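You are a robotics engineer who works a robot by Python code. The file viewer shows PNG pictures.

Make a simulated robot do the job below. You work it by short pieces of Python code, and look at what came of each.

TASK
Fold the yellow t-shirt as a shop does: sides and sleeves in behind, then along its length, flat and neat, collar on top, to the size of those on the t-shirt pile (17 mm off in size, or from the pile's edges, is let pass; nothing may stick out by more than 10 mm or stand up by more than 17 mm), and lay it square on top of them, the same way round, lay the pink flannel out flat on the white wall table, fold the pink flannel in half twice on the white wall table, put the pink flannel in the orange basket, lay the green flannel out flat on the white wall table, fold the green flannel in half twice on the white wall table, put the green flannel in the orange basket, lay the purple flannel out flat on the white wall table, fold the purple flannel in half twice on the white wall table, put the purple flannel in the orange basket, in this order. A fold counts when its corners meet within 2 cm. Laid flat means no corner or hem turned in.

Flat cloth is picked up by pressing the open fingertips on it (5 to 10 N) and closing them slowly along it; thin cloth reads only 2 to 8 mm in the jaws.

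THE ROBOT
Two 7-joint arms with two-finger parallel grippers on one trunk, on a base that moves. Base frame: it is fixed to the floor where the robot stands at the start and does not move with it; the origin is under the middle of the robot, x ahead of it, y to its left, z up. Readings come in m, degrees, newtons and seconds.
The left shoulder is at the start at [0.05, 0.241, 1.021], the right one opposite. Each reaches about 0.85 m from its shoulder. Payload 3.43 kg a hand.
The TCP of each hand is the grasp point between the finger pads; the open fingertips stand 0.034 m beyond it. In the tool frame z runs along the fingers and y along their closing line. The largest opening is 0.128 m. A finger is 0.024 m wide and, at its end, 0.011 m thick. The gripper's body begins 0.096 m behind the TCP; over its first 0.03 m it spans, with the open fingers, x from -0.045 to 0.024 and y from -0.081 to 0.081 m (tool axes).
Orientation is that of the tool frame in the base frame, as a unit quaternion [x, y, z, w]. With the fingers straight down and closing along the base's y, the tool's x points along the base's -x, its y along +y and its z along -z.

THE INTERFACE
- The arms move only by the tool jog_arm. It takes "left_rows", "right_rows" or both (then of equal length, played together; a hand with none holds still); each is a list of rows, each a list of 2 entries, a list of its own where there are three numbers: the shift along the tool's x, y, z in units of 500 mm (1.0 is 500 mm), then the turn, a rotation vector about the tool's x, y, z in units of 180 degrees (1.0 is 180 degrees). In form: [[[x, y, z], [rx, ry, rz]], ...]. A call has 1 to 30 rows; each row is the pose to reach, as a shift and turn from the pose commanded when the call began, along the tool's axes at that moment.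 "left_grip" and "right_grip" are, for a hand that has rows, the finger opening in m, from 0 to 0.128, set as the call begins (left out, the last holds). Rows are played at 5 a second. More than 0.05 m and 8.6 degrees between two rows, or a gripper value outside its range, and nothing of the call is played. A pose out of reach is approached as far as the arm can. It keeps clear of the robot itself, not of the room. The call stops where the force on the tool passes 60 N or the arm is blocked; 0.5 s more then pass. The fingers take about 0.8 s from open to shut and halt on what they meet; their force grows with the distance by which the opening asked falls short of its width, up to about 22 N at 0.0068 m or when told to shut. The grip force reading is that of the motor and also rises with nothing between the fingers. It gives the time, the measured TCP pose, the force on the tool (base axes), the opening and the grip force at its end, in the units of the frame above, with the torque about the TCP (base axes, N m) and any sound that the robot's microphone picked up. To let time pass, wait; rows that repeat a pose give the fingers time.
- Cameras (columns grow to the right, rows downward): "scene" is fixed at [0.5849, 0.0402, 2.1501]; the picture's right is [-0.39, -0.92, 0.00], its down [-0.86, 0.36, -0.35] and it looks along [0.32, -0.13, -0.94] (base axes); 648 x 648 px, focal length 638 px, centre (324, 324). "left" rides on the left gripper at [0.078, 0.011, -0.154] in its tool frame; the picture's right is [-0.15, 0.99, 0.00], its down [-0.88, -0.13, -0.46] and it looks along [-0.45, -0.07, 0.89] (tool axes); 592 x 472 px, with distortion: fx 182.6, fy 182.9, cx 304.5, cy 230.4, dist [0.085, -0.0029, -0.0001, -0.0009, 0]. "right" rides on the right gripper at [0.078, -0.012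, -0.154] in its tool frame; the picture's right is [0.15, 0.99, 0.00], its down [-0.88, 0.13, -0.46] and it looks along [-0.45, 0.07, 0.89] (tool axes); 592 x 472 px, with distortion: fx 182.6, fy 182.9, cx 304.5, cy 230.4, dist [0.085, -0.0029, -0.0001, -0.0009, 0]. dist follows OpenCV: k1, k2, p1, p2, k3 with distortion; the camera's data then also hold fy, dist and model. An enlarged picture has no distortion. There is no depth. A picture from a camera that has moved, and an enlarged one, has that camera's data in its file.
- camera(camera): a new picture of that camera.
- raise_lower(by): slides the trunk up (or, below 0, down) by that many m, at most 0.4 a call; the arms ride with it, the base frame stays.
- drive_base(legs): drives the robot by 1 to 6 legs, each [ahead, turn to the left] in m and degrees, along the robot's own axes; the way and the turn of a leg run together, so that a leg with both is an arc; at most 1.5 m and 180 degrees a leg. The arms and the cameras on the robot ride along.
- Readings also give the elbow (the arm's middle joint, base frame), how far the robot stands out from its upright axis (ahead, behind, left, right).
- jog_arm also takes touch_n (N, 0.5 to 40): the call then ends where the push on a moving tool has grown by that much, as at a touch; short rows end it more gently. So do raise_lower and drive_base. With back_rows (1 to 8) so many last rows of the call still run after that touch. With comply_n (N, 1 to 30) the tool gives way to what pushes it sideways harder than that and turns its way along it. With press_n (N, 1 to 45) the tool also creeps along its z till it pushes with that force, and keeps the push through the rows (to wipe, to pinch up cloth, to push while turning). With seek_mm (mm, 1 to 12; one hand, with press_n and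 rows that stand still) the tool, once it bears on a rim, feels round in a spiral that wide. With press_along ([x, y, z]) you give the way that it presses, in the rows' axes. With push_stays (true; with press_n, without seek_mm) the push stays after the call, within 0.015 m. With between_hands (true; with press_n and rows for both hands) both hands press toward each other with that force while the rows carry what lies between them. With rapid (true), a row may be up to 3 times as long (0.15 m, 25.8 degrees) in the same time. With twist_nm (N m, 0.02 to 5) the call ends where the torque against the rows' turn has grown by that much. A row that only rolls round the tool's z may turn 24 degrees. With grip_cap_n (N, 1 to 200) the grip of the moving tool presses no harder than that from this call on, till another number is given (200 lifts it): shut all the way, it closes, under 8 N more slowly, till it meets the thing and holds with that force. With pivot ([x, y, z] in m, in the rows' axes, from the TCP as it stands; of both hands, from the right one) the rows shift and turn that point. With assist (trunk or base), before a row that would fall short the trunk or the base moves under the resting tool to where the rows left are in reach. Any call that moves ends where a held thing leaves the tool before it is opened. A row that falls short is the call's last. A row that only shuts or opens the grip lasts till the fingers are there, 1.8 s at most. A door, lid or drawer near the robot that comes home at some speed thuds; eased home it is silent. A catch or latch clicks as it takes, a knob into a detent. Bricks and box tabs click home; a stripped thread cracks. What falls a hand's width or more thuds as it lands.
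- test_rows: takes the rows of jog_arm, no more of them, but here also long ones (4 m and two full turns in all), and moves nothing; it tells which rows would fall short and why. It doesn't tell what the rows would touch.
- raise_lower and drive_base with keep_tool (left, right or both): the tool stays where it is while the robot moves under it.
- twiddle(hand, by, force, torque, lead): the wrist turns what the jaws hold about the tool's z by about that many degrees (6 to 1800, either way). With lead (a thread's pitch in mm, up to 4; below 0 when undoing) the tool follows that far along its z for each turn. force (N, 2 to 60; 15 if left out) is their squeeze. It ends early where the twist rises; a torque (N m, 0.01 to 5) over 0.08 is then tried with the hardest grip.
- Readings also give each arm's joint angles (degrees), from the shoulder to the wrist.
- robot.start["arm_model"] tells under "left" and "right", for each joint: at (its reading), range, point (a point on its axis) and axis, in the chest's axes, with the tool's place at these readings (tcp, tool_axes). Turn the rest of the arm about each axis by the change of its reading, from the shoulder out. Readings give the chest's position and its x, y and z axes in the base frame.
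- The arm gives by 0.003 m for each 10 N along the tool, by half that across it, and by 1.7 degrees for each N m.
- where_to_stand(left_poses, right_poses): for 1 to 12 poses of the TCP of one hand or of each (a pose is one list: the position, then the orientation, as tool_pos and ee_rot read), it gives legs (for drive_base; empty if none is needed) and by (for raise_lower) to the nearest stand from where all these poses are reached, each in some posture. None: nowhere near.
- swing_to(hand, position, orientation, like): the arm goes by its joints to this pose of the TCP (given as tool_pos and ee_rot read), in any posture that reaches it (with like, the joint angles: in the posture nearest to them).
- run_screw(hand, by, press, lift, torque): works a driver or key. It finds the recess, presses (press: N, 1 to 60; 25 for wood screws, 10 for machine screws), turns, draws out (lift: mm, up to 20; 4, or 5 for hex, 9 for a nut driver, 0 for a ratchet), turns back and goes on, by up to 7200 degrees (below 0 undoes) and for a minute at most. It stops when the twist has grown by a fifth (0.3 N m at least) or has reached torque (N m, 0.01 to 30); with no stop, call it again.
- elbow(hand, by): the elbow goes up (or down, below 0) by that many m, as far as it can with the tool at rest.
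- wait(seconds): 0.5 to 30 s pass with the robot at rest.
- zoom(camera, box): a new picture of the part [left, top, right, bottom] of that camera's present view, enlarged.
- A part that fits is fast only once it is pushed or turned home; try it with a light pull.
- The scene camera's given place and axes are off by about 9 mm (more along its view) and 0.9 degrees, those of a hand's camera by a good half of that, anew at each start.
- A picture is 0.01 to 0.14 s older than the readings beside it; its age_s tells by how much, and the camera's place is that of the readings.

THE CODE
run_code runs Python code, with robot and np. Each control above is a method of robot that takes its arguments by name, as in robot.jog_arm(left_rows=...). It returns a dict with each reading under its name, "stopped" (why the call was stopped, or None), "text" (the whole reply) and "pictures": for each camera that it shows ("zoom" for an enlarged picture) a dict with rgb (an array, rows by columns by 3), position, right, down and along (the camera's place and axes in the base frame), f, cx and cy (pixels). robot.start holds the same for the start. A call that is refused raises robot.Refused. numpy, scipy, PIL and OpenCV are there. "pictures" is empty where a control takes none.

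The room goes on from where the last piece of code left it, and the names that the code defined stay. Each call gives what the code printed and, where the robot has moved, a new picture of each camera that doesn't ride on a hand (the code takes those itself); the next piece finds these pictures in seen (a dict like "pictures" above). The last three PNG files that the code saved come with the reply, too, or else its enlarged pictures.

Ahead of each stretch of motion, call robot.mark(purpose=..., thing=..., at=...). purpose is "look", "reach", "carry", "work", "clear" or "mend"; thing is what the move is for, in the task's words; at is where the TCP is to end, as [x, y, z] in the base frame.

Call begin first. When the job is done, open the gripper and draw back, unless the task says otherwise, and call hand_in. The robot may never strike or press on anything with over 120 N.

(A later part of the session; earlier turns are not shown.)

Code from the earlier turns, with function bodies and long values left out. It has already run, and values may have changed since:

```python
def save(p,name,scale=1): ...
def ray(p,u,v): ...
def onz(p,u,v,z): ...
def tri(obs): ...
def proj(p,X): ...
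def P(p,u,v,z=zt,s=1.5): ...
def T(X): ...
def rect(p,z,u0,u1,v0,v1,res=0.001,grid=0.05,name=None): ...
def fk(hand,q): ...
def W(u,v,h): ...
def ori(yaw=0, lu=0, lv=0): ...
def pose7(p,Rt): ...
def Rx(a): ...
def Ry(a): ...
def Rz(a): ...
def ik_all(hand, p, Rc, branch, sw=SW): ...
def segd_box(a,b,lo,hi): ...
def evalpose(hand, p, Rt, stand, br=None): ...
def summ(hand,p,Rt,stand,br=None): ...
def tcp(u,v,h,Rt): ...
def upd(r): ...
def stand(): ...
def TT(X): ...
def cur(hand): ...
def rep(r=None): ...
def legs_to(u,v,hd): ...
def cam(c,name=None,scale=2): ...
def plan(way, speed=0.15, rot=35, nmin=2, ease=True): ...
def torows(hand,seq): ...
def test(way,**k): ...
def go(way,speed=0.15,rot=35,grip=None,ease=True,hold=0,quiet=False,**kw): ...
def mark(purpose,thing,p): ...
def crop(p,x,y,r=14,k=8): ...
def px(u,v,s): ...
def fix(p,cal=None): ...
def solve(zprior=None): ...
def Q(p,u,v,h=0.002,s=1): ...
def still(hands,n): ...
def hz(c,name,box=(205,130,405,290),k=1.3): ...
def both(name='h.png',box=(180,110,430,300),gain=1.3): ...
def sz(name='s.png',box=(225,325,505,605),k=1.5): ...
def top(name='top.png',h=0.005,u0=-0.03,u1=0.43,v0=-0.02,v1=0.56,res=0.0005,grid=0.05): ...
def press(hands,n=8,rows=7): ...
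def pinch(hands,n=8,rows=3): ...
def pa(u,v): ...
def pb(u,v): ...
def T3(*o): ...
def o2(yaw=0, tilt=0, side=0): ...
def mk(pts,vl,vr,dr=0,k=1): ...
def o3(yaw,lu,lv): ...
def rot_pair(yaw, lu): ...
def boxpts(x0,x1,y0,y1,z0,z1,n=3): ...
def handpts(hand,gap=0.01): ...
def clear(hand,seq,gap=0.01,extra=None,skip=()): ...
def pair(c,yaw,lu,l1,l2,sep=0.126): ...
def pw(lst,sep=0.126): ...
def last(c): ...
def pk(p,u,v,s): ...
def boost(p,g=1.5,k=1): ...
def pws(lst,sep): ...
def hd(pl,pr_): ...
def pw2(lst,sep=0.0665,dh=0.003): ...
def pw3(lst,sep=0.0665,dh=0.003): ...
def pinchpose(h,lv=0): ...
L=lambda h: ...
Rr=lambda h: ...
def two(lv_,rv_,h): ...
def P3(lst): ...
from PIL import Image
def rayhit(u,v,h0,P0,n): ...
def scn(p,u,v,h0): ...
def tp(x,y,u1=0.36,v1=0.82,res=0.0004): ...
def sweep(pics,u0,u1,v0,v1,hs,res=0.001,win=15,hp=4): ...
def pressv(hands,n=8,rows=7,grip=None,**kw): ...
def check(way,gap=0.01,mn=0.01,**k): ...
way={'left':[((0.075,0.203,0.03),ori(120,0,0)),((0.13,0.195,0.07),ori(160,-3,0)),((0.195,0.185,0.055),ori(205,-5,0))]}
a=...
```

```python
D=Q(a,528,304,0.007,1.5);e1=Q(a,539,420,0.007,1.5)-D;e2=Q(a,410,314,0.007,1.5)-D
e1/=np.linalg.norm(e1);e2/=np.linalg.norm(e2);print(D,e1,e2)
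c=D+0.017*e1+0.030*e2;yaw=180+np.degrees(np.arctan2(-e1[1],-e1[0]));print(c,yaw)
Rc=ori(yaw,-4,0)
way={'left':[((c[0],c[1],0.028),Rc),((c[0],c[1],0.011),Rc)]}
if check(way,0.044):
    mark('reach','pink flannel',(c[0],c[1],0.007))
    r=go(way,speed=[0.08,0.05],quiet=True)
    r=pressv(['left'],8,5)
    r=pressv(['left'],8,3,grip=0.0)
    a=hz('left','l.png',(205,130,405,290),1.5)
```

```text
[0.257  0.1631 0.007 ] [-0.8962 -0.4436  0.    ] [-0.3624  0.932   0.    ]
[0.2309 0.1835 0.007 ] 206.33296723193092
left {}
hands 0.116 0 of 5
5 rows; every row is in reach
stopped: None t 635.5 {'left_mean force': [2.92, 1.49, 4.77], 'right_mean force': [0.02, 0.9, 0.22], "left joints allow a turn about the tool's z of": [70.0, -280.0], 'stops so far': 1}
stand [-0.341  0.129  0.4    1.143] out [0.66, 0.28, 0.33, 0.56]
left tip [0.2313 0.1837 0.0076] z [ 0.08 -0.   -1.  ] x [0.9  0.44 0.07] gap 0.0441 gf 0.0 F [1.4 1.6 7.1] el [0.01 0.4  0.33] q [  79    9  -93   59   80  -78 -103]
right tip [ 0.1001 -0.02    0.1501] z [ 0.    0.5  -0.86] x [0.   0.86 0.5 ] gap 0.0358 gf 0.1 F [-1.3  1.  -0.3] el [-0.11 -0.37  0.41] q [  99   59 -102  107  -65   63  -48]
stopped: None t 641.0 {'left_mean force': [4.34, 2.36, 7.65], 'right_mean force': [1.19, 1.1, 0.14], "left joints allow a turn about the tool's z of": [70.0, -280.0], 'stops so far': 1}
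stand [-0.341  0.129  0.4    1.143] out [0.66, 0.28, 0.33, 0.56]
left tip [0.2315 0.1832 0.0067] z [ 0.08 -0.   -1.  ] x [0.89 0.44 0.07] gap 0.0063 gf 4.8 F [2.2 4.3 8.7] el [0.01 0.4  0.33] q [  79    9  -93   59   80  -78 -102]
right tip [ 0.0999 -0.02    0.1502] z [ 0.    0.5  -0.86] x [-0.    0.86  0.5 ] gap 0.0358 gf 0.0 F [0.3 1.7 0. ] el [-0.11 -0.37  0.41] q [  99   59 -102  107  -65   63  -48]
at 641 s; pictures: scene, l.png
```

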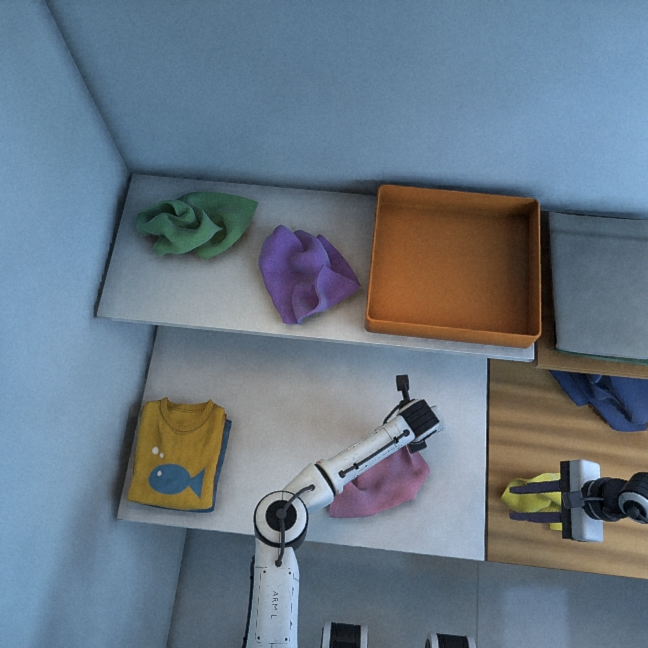

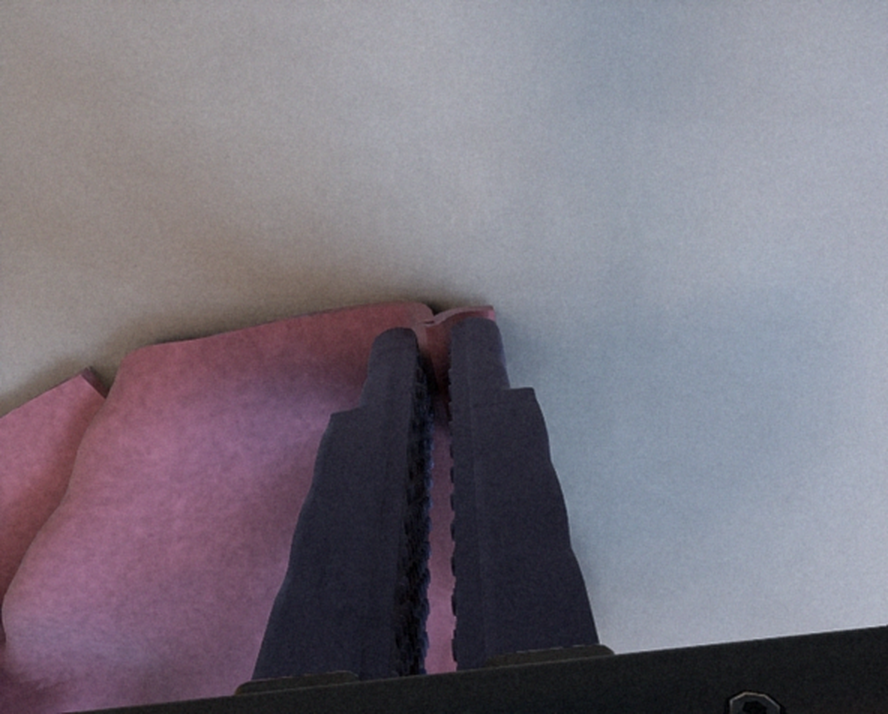

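```python
way={'left':[((0.20,0.20,0.12),ori(222,-8,-3)),((0.14,0.24,0.25),ori(248,-16,-8)),((0.10,0.27,0.345),ori(270,-22,-12))],
     'right':[((0.10,-0.01,0.148),ori(-90,0,-40)),((0.10,0.02,0.145),ori(-90,0,-52)),((0.10,0.06,0.14),ori(-90,0,-62))]}
for h in way:
    for p_,Rm in way[h]: print(h,summ(h,tcp(*p_,Rm),Rm,stand()))
if check(way,0.036):
    mark('work','pink flannel',(0.10,0.27,0.345))
    r=go(way,speed=0.16,rot=35,grip={'right':0.05})
    a=hz('left',None,(200,110,410,300));b=hz('right',None,(170,0,440,260))
    Image.fromarray(np.hstack([np.array(boost(a,1.4,1.4)),np.array(boost(b,1.4,1.4))])).save('h.png')
    ps=sz('s.png',(290,390,470,570),1.3)
```

```text
left sw 51..150 q@59 [  71   12  -62   81   58 -108  -81] el [0.   0.42 0.3 ] wall(min sw) 0.30 wall 0.29 shelf 0.11
left sw 81..150 q@81 [  95   24  -73  102   80 -112  -37] el [-0.    0.48  0.41] wall(min sw) 0.23 wall 0.23 shelf 0.25
left sw 96..150 q@96 [ 116   28  -80  108   95 -112  -10] el [-0.04  0.5   0.51] wall(min sw) 0.21 wall 0.21 shelf 0.34
right sw 27..119 q@59 [ 45  51 -36 107 -82  84 -47] el [-0.13 -0.35  0.25] wall(min sw) 0.96 wall 1.06 shelf 0.17
right sw 14..123 q@59 [ 38  51 -34 105 -75  75 -54] el [-0.15 -0.34  0.23] wall(min sw) 0.91 wall 1.05 shelf 0.17
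right sw 3..126 q@59 [ 34  48 -37 103 -70  67 -61] el [-0.15 -0.33  0.22] wall(min sw) 0.86 wall 1.04 shelf 0.17
left {'shelf': (0.04, 'cam', 3)}
right {}
hands 0.13 0 of 15
15 rows; every row is in reach
stopped: None t 644.2 {"left joints allow a turn about the tool's z of": [160.0, -210.0], "right joints allow a turn about the tool's z of": [290.0, -100.0], 'stops so far': 1}
stand [-0.341  0.129  0.4    1.144] out [0.51, 0.28, 0.43, 0.56]
left tip [0.1015 0.27   0.3436] z [ 0.37  0.21 -0.91] x [-0.07  0.98  0.19] gap 0.0058 gf 4.0 F [ 2.   1.7 -0.7] el [-0.07  0.5   0.55] q [ 126   29  -92  108  101 -102  -12]
right tip [0.1008 0.0599 0.1394] z [-0.    0.88 -0.48] x [0.   0.48 0.88] gap 0.0499 gf 0.2 F [-0.2  2.5  2.4] el [-0.12 -0.37  0.34] q [ 75  60 -92 102 -38  45 -80]
at 648 s; pictures: scene, h.png, s.png
```

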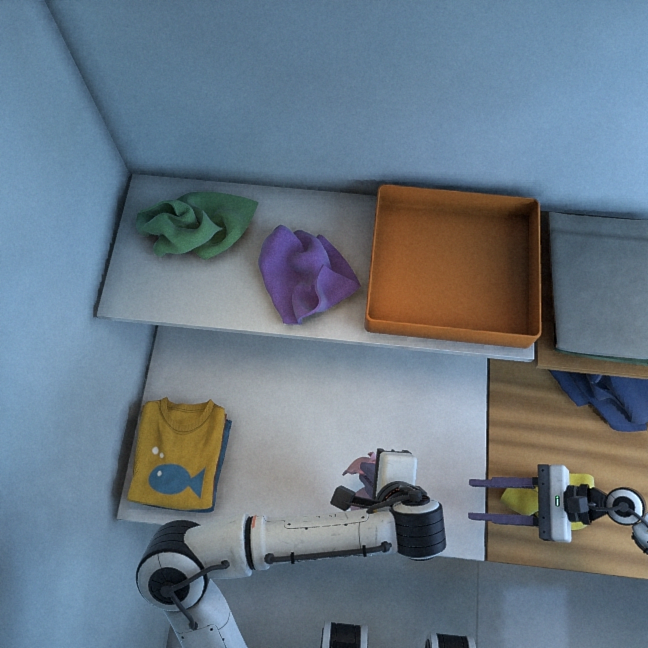

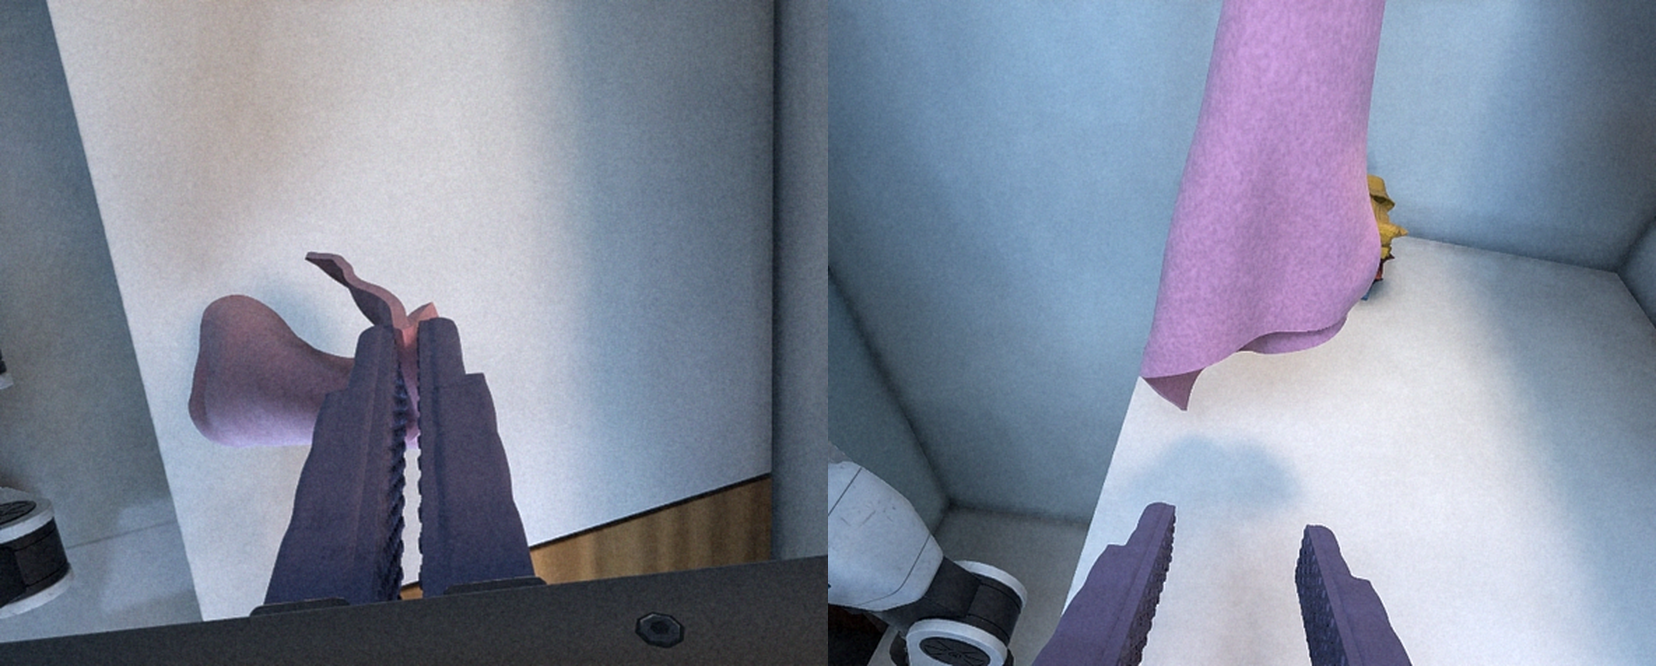

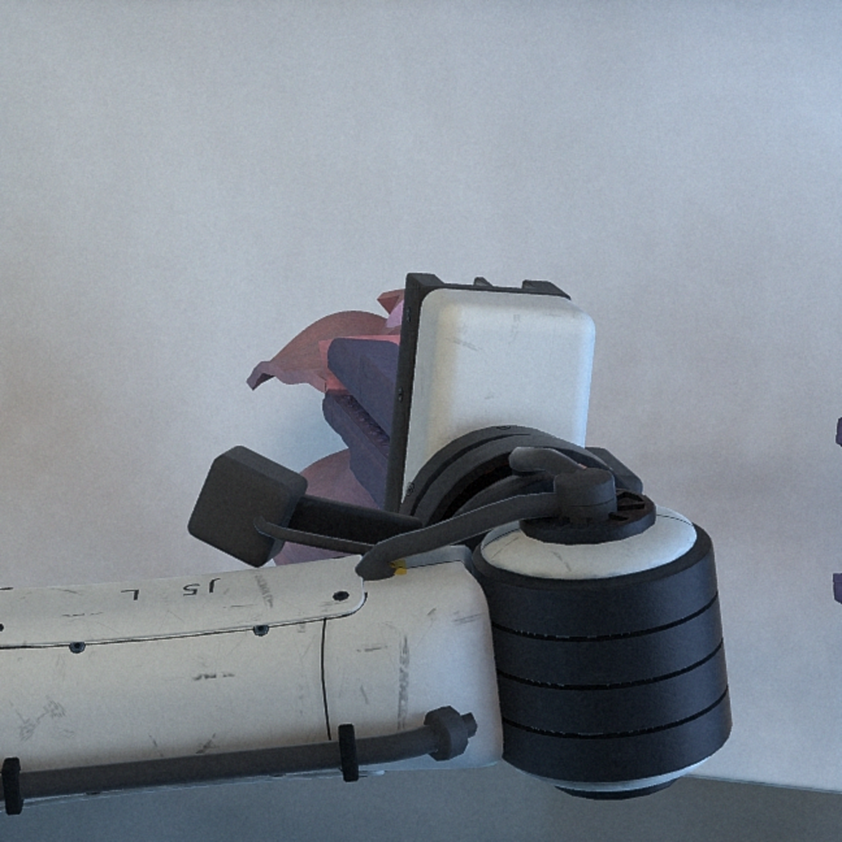

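```python
b=hz('right',None,(250,0,420,180));boost(b,1.3,2).save('r.png')
a=hz('left',None,(215,160,345,260));boost(a,1.6,1.6).save('l.png')
ps=sz(None,(330,435,410,515));ps['who']='scene';boost(ps,1.4,1.5).save('s.png')
```

```text
at 649 s; pictures: r.png, l.png, s.png
```

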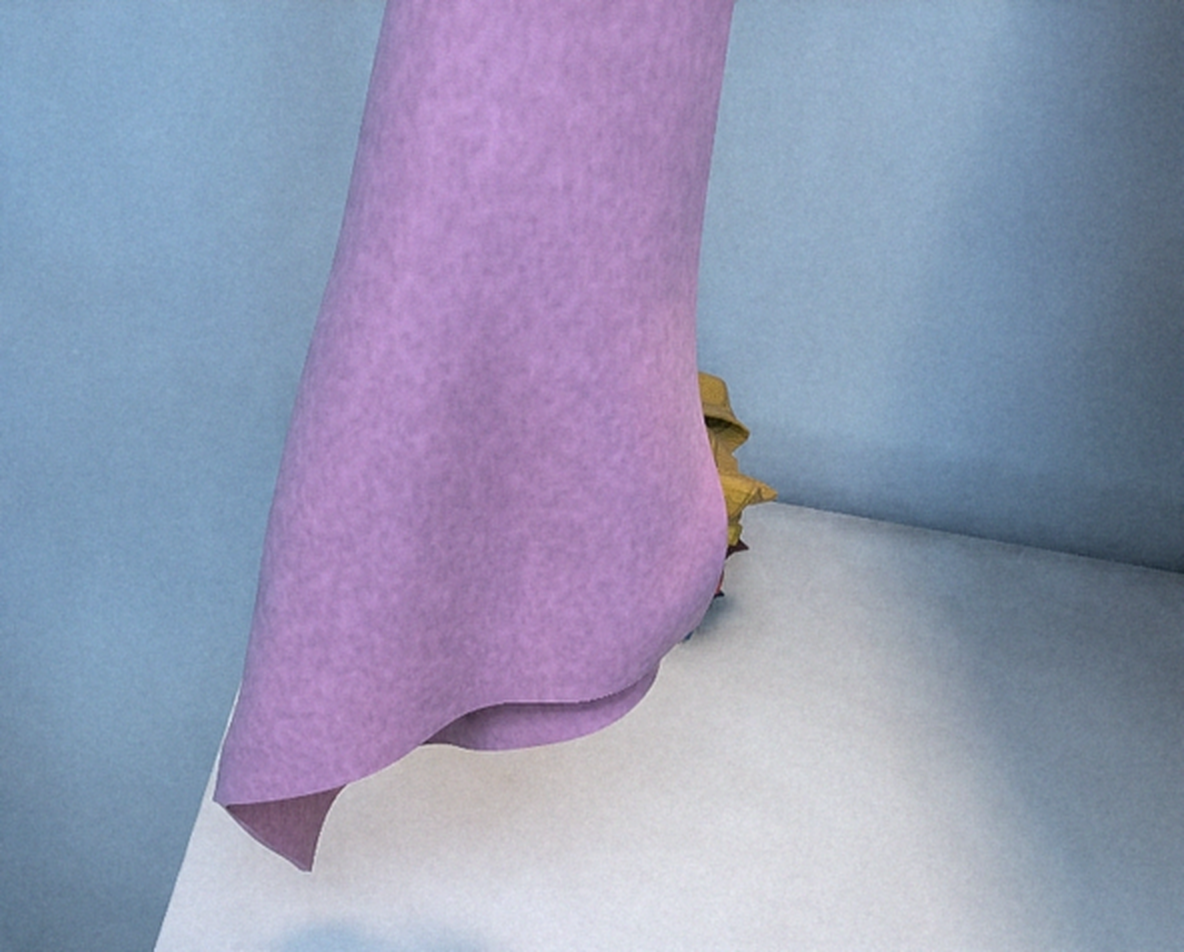

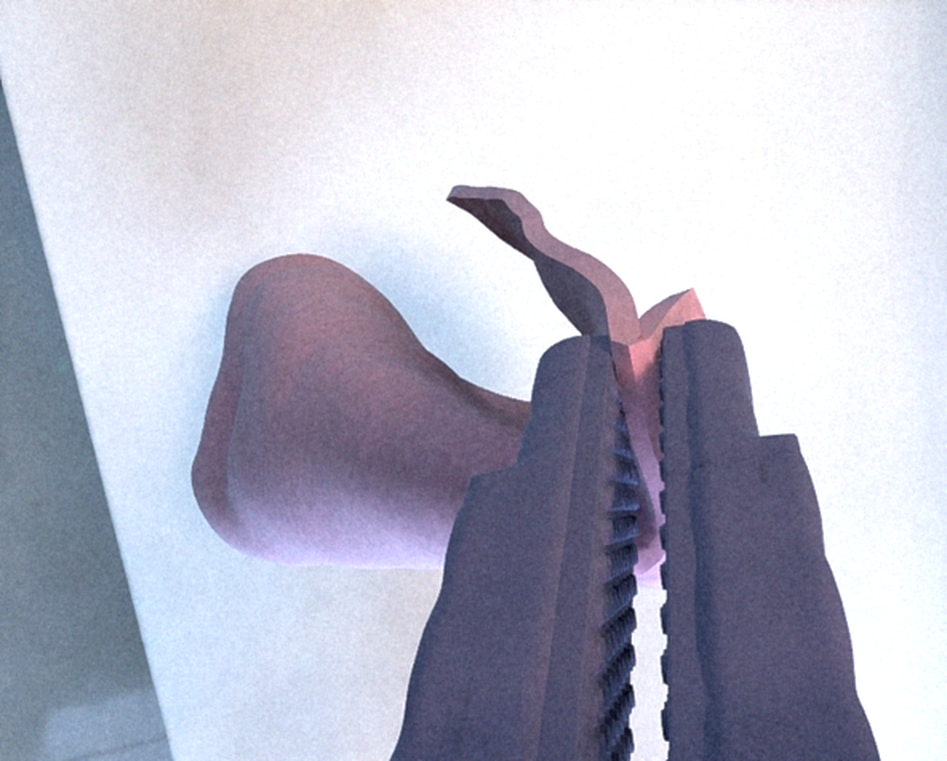

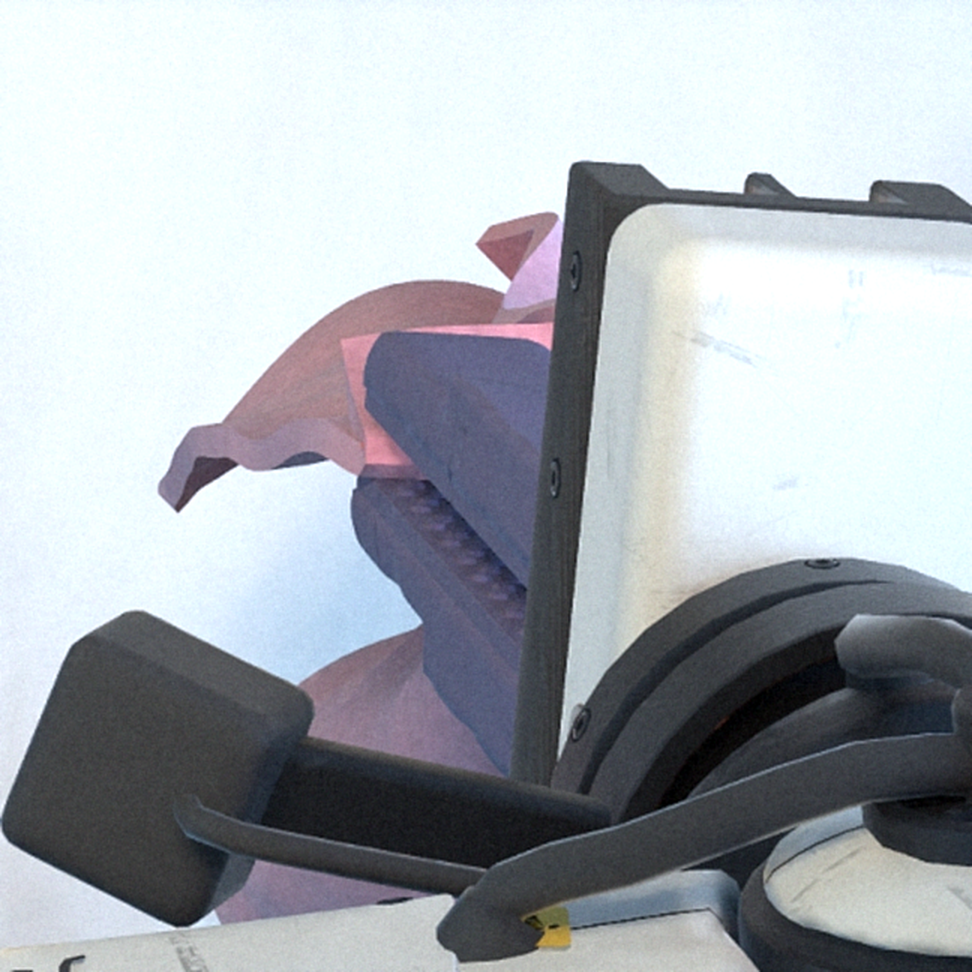

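```python
print('C approx',Q(ps,478,243,0.125,1.5),'A',T3(pk(a,447,198,1.6),pk(ps,178,510,1.5)))
p0,R0=cur('left');R0=ori(270,-22,-12)
way={'left':[((0.115,0.275,0.345),Rz(np.radians(-45))@R0),((0.125,0.275,0.345),Rz(np.radians(-90))@R0),((0.13,0.275,0.345),Rz(np.radians(-135))@R0)]}
for p_,Rm in way['left']: print(summ('left',tcp(*p_,Rm),Rm,stand()))
print(check(way,0.006))
```

```text
C approx [0.1673 0.2579 0.125 ] A (array([0.1204, 0.303 , 0.1194]), [0.0007, 0.0007])
sw 69..144 q@69 [  95   38  -54  114   87 -111  -61] el [-0.04  0.55  0.42] wall(min sw) 0.16 wall 0.16 shelf 0.31
sw 51..132 q@59 [  89   42  -48  102   98 -105 -115] el [-0.05  0.57  0.39] wall(min sw) 0.16 wall 0.14 shelf 0.29
sw 63..132 q@63 [  94   35  -57   79  110 -112 -168] el [-0.03  0.54  0.42] wall(min sw) 0.17 wall 0.17 shelf 0.24
left {}
hands 0.268 0 of 22
22 rows; every row is in reach
True
at 649 s; pictures: scene
```

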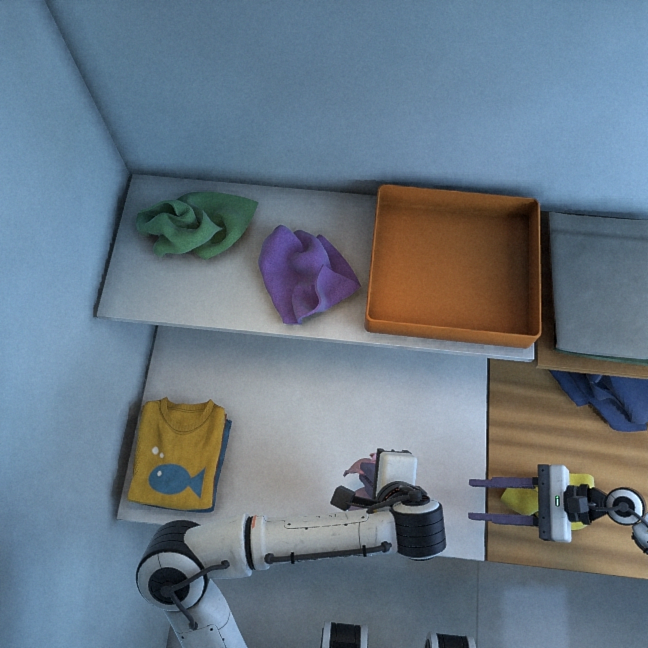

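```python
way={'left':[((0.115,0.275,0.345),Rz(np.radians(-43))@R0),((0.13,0.275,0.345),Rz(np.radians(-86))@R0),((0.145,0.275,0.345),Rz(np.radians(-128))@R0)],
     'right':[((0.097,0.08,0.138),ori(-90,0,-63)),((0.094,0.10,0.136),ori(-90,0,-64)),((0.09,0.12,0.135),ori(-90,0,-65))]}
if check(way,0.04):
    mark('reach','pink flannel',(0.09,0.12,0.135))
    r=go(way,speed=0.16,rot=40,grip={'right':0.04})
    b=hz('right',None,(210,20,420,230));boost(b,1.3,2).save('r.png')
    a=hz('left',None,(215,130,385,290));boost(a,1.6,1.6).save('l.png')
    ps=sz(None,(335,420,445,530));ps['who']='scene';boost(ps,1.2,1.5).save('s.png')
```

```text
left {}
right {}
hands 0.245 20 of 21
21 rows; every row is in reach
stopped: None t 653.0 {"left joints allow a turn about the tool's z of": [0.0, -360.0], "right joints allow a turn about the tool's z of": [300.0, -110.0], 'stops so far': 1}
stand [-0.341  0.129  0.4    1.144] out [0.58, 0.28, 0.49, 0.54]
left tip [0.1446 0.275  0.3443] z [-0.06 -0.42 -0.91] x [ 0.82 -0.54  0.19] gap 0.0058 gf 4.1 F [1.5 3.2 1.6] el [-0.05  0.55  0.45] q [ 104   39  -74   78  117 -101 -167]
right tip [0.0895 0.1206 0.135 ] z [ 0.    0.91 -0.42] x [-0.    0.42  0.91] gap 0.04 gf 0.0 F [0.8 0.4 0.3] el [-0.1  -0.35  0.32] q [ 71  53 -92 105 -39  36 -78]
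at 654 s; pictures: scene, r.png, l.png, s.png
```

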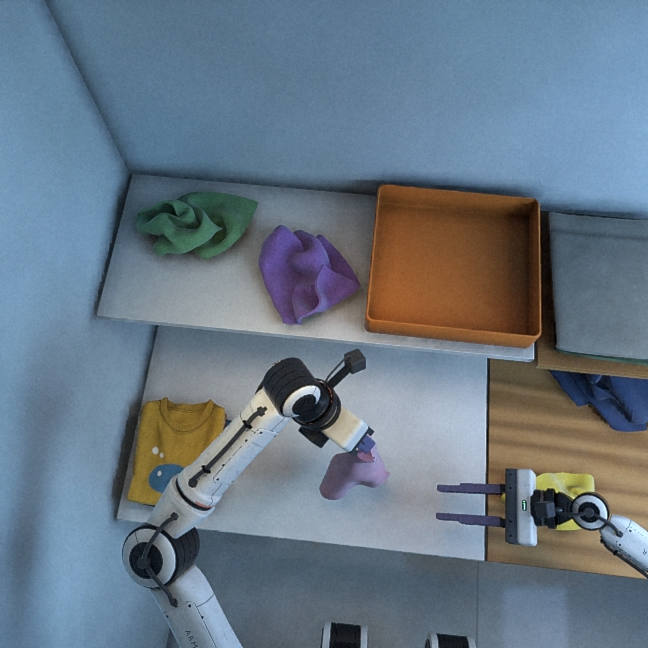

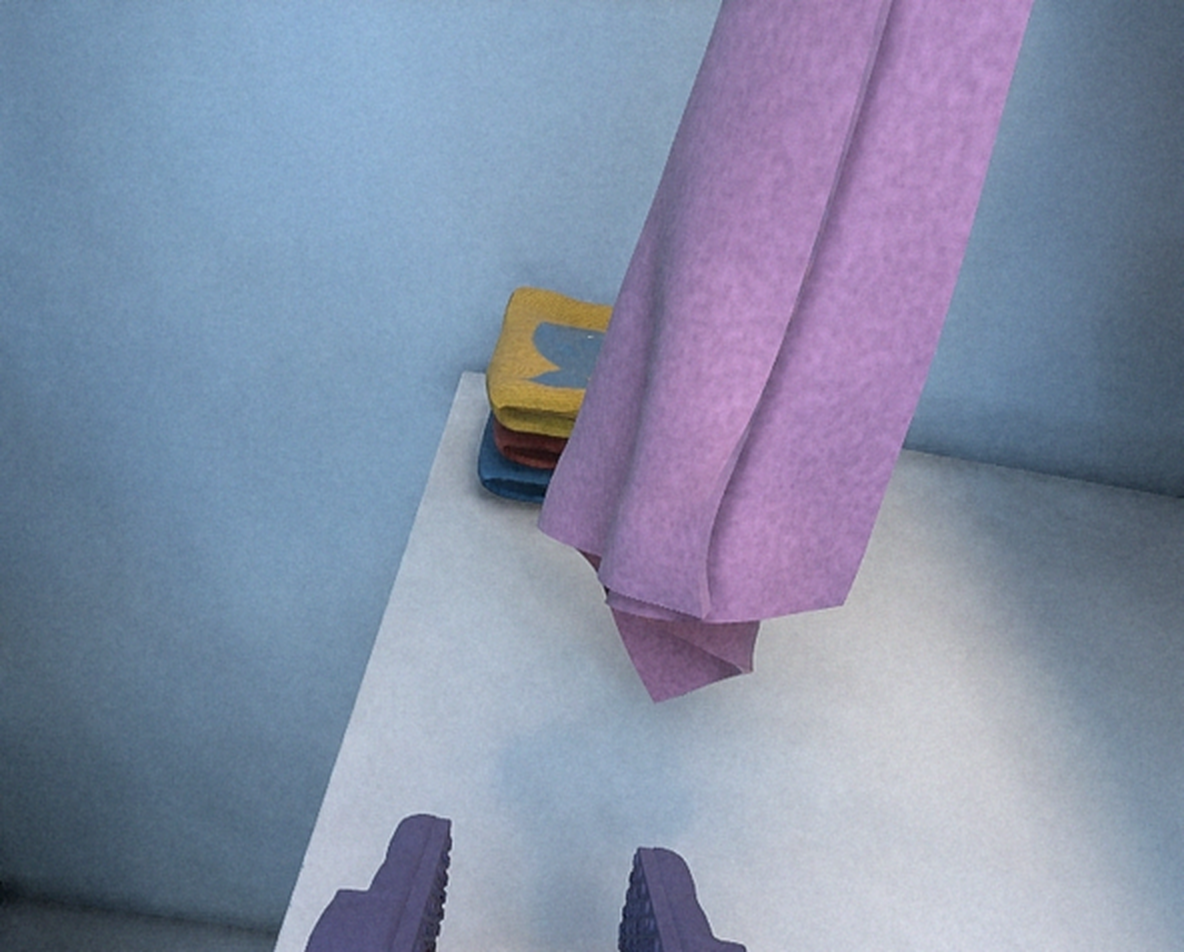

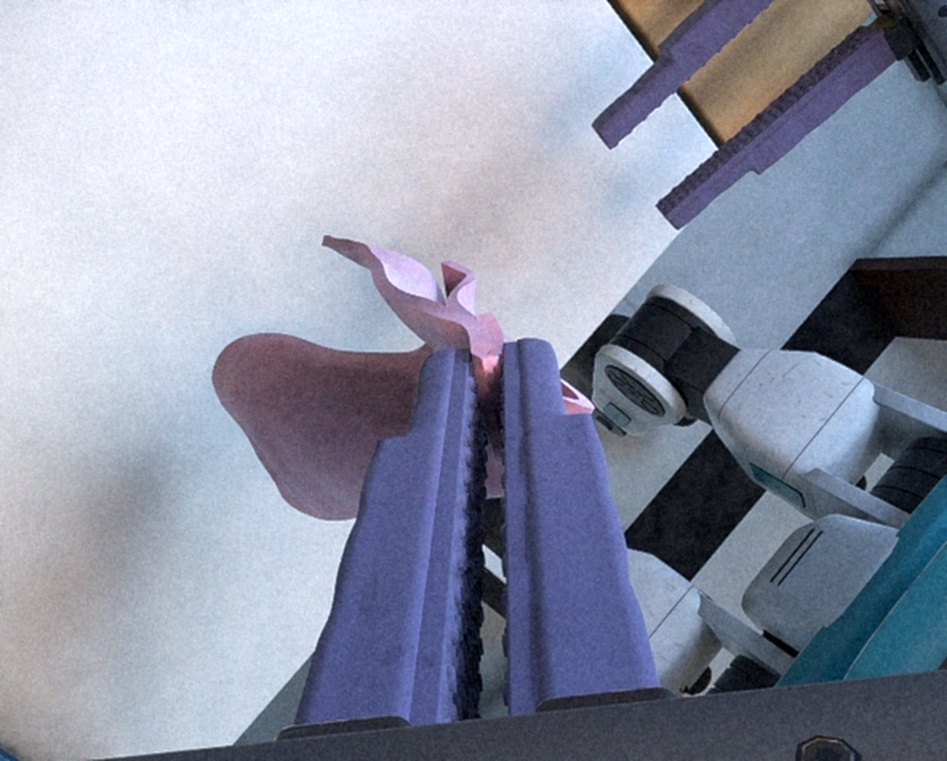

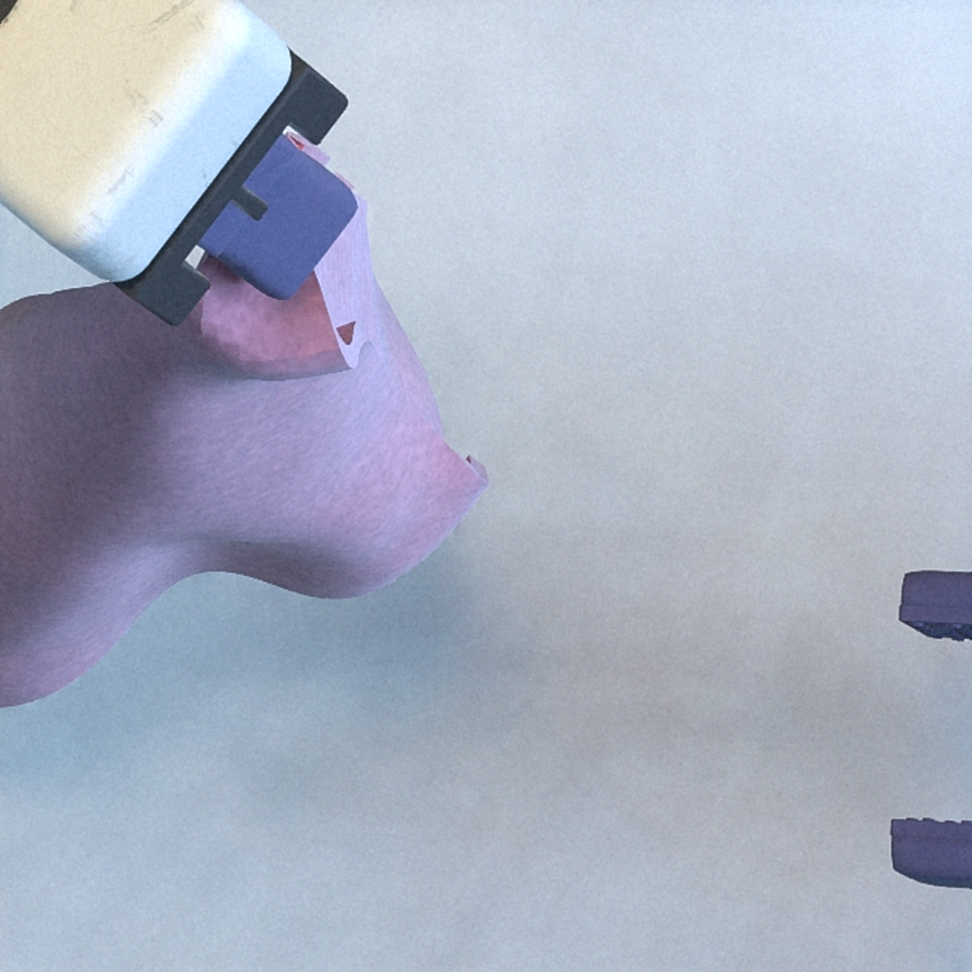

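```python
print('C',T3(pk(b,708,617,2),pk(ps,470,457,1.5)),T3(pk(b,708,617,2),pk(ps,487,485,1.5)))
print('hem kink',T3(pk(b,703,570,2),pk(ps,487,485,1.5)),T3(pk(b,712,520,2),pk(ps,487,485,1.5)))
print('hem up',T3(pk(b,740,440,2),pk(ps,445,440,1.5)),T3(pk(b,720,490,2),pk(ps,445,440,1.5)))
print('flute',T3(pk(b,600,585,2),pk(ps,350,595,1.5)),T3(pk(b,630,593,2),pk(ps,400,575,1.5)),T3(pk(b,670,605,2),pk(ps,450,530,1.5)))
print('A',T3(pk(b,843,603,2),pk(a,322,243,1.6)))
print('B?',T3(pk(b,655,700,2),pk(a,443,263,1.6)),T3(pk(b,708,617,2),pk(a,443,263,1.6)),T3(pk(b,708,617,2),pk(a,592,410,1.6)))
b2=hz('right',None,(295,105,365,180));boost(b2,1.3,2).save('r.png')
```

```text
C (array([0.1322, 0.2208, 0.1479]), [0.0031, 0.0031]) (array([0.1288, 0.2165, 0.1501]), [0.0006, 0.0006])
hem kink (array([0.1254, 0.2178, 0.1627]), [0.002, 0.002]) (array([0.1239, 0.2188, 0.1757]), [0.0017, 0.0017])
hem up (array([0.1285, 0.2298, 0.1916]), [0.003, 0.003]) (array([0.1287, 0.229 , 0.1794]), [0.0048, 0.0048])
flute (array([0.1015, 0.2436, 0.1395]), [0.0029, 0.0029]) (array([0.1081, 0.2334, 0.1439]), [0.001, 0.001]) (array([0.1187, 0.2236, 0.1478]), [0.0006, 0.0006])
A (array([0.1772, 0.2511, 0.1416]), [0.0019, 0.0019])
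B? (array([0.1254, 0.2155, 0.1194]), [0.0056, 0.0056]) (array([0.1327, 0.221 , 0.1465]), [0.0035, 0.0035]) (array([0.0889, 0.2122, 0.1739]), [0.0404, 0.0404])
at 654 s; pictures: r.png
```

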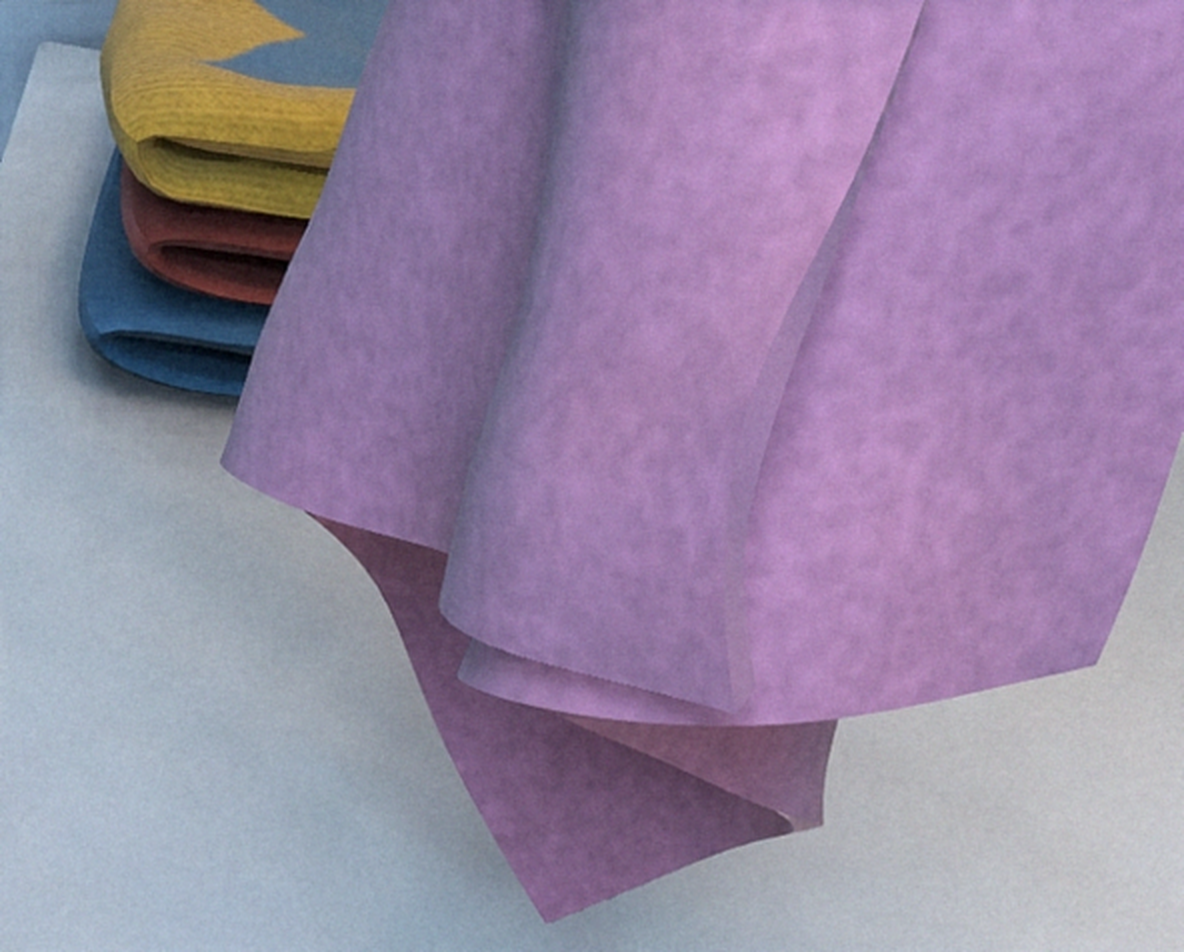

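```python
Rg=o2(-65,75);print(np.round(Rg,2))
G=np.array([0.1134,0.2386,0.159]);pre=G-0.05*Rg[:,2]
way={'right':[((0.128,0.155,0.165),o2(-74,71)),(pre,Rg)]}
for p_,Rm in way['right']+[(G,Rg)]: print(summ('right',tcp(*p_,Rm),Rm,stand()))
print(clear('right',[(G,Rg)],0.036))
if check(way,0.036):
    mark('reach','pink flannel',G)
    r=go(way,speed=0.1,rot=30,grip={'right':0.036})
    b=hz('right',None,(220,100,380,270));boost(b,1.3,2).save('r.png')
    ps=sz(None,(345,430,445,530));ps['who']='scene';boost(ps,1.2,1.5).save('s.png')
```

```text
[[-0.11  0.91 -0.41]
 [ 0.23  0.42  0.88]
 [ 0.97  0.   -0.26]]
sw -6..138 q@59 [ 55  30 -56  76 -55  74 -78] el [-0.06 -0.25  0.24] wall(min sw) 0.80 wall 0.96 shelf 0.09
sw -6..141 q@59 [ 62  17 -61  56 -48  83 -88] el [-0.02 -0.19  0.25] wall(min sw) 0.78 wall 0.90 shelf 0.06
sw -14..141 q@59 [ 60  15 -63  60 -49  77 -87] el [-0.02 -0.17  0.24] wall(min sw) 0.74 wall 0.88 shelf 0.08
{}
right {}
hands 0.172 5 of 6
6 rows; every row is in reach
stopped: None t 655.8 {"right joints allow a turn about the tool's z of": [290.0, -80.0], 'stops so far': 1}
stand [-0.341  0.129  0.4    1.144] out [0.63, 0.28, 0.49, 0.4]
left tip [0.145  0.2751 0.3445] z [-0.06 -0.42 -0.91] x [ 0.82 -0.54  0.19] gap 0.0058 gf 4.1 F [3.9 3.1 1. ] el [-0.05  0.55  0.45] q [ 104   39  -74   78  117 -101 -167]
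right tip [0.1332 0.1946 0.172 ] z [-0.41  0.88 -0.26] x [-0.1   0.24  0.97] gap 0.0358 gf 0.1 F [1.8 1.5 1.1] el [-0.01 -0.2   0.3 ] q [ 72  20 -84  56 -27  77 -97]
at 656 s; pictures: scene, r.png, s.png
```

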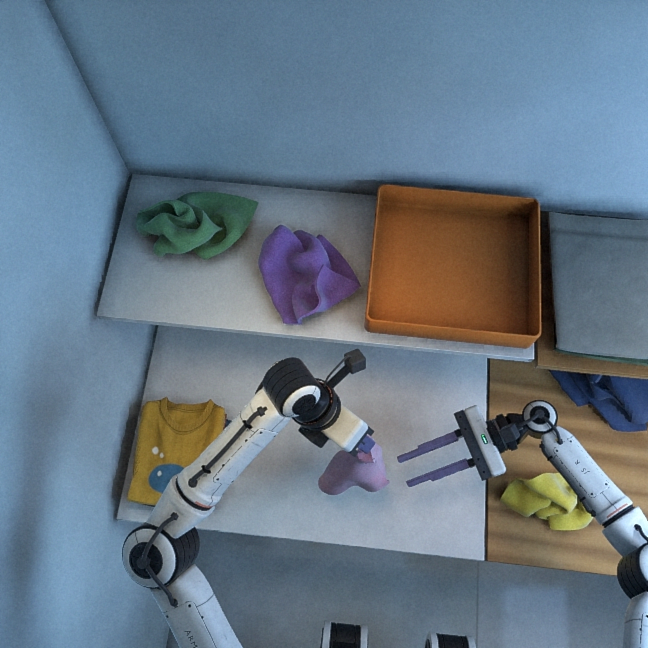

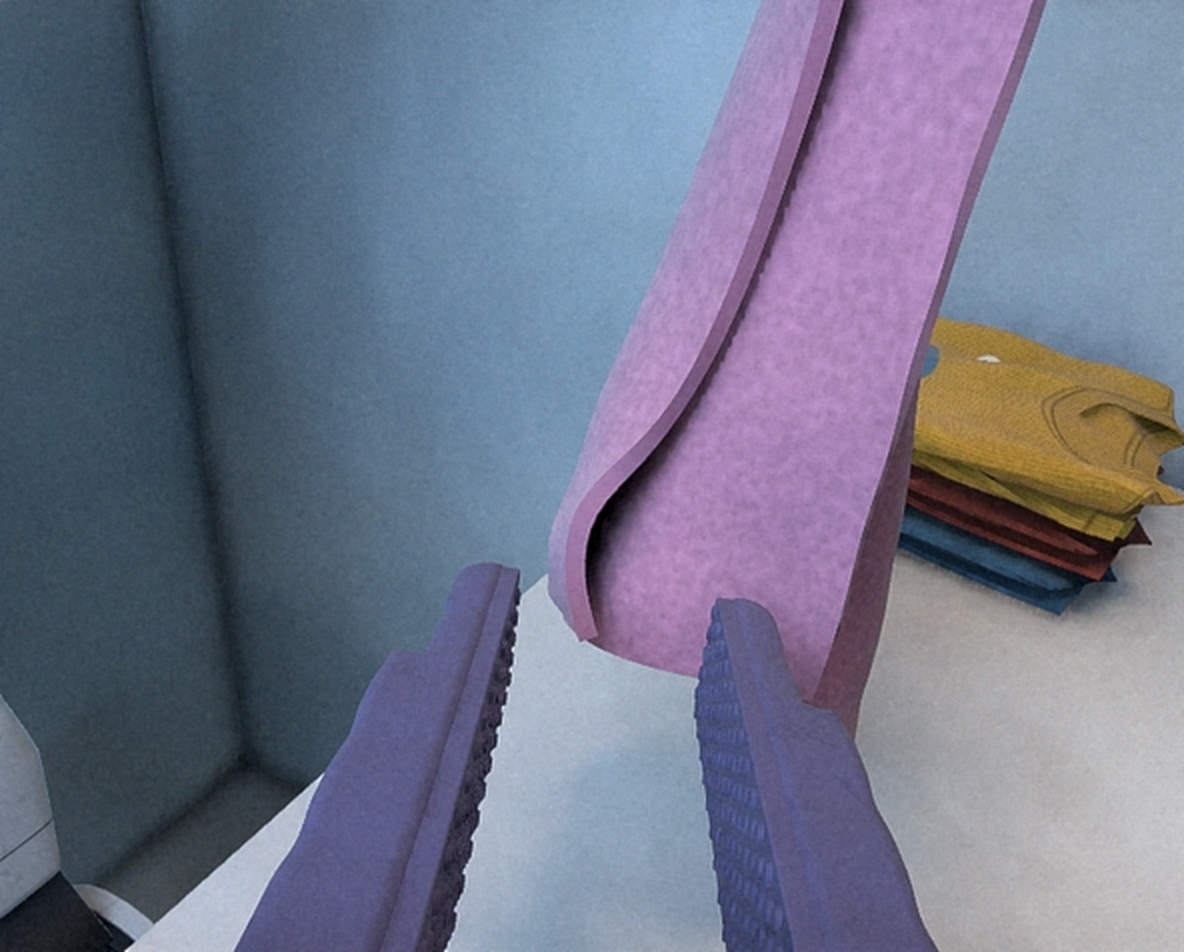

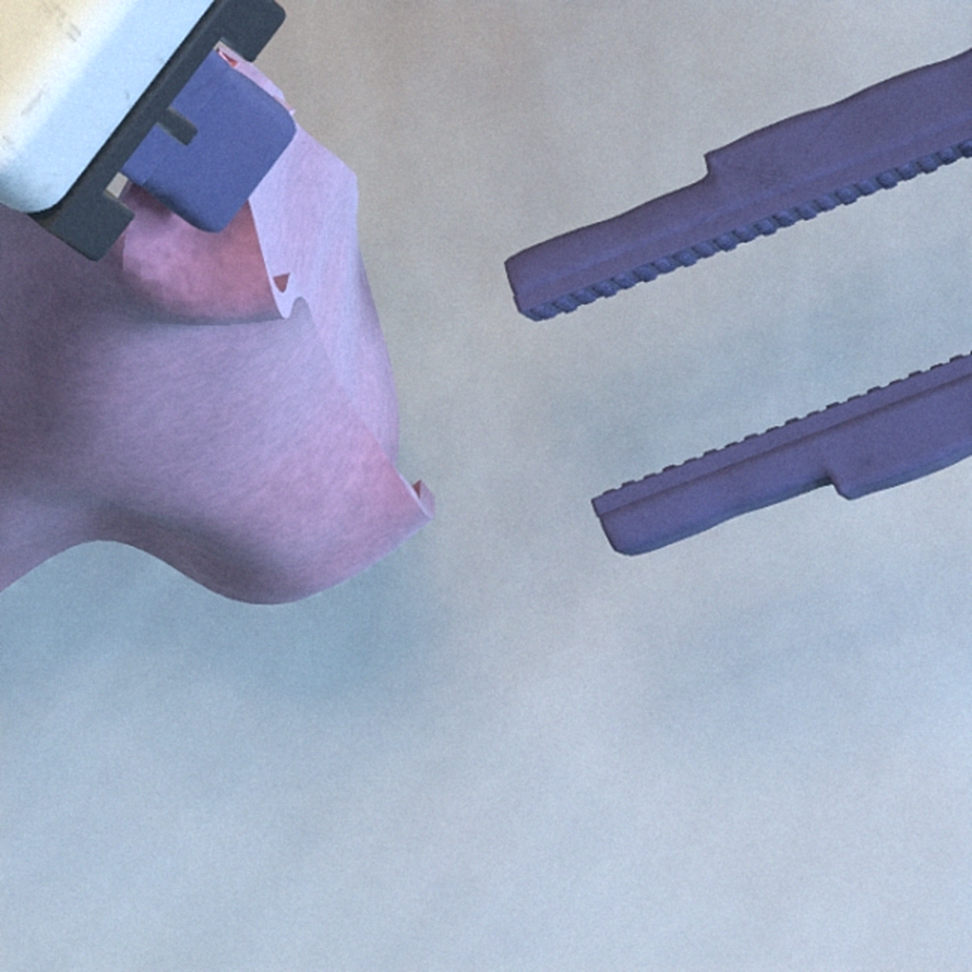

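```python
pr_,Rr=cur('right')
for nm,o in [('C',(pk(b,590,637,2),pk(ps,420,483,1.5))),('kink',(pk(b,578,520,2),pk(ps,434,515,1.5))),('kink2',(pk(b,575,570,2),pk(ps,434,515,1.5))),('hem',(pk(b,690,390,2),pk(ps,395,465,1.5))),('Aflank',(pk(b,700,678,2),pk(ps,398,420,1.5))),('Aflank2',(pk(b,650,665,2),pk(ps,398,450,1.5)))]:
    X,e=T3(*o);print(nm,X,e,np.round(Rr.T@(X-pr_),4))
```

```text
C [0.119  0.2191 0.1509] [0.0009, 0.0009] [-0.0132 -0.0024  0.0327]
kink [0.1108 0.219  0.1784] [0.0006, 0.0006] [ 0.0142 -0.01    0.0289]
kink2 [0.1122 0.2179 0.1669] [0.0004, 0.0004] [ 0.0027 -0.0091  0.0303]
hem [0.1201 0.2311 0.2066] [0.0057, 0.0057] [0.0434 0.0034 0.0284]
Aflank [0.1377 0.2261 0.1442] [0.0055, 0.0055] [-0.0199  0.0176  0.0329]
Aflank2 [0.129  0.2247 0.1442] [0.0024, 0.0024] [-0.0194  0.0091  0.0352]
at 656 s; pictures: none, as the robot has not moved
```

```python
b=hz('right',None,(250,140,360,250));boost(b,1.3,2).save('r.png')
ps=sz(None,(350,440,420,510));ps['who']='scene';boost(ps,1.2,1.5).save('s.png')
a=hz('left',None,(245,160,345,240));boost(a,1.2,1.6).save('l.png')
```

```text
at 656 s; pictures: r.png, s.png, l.png
```

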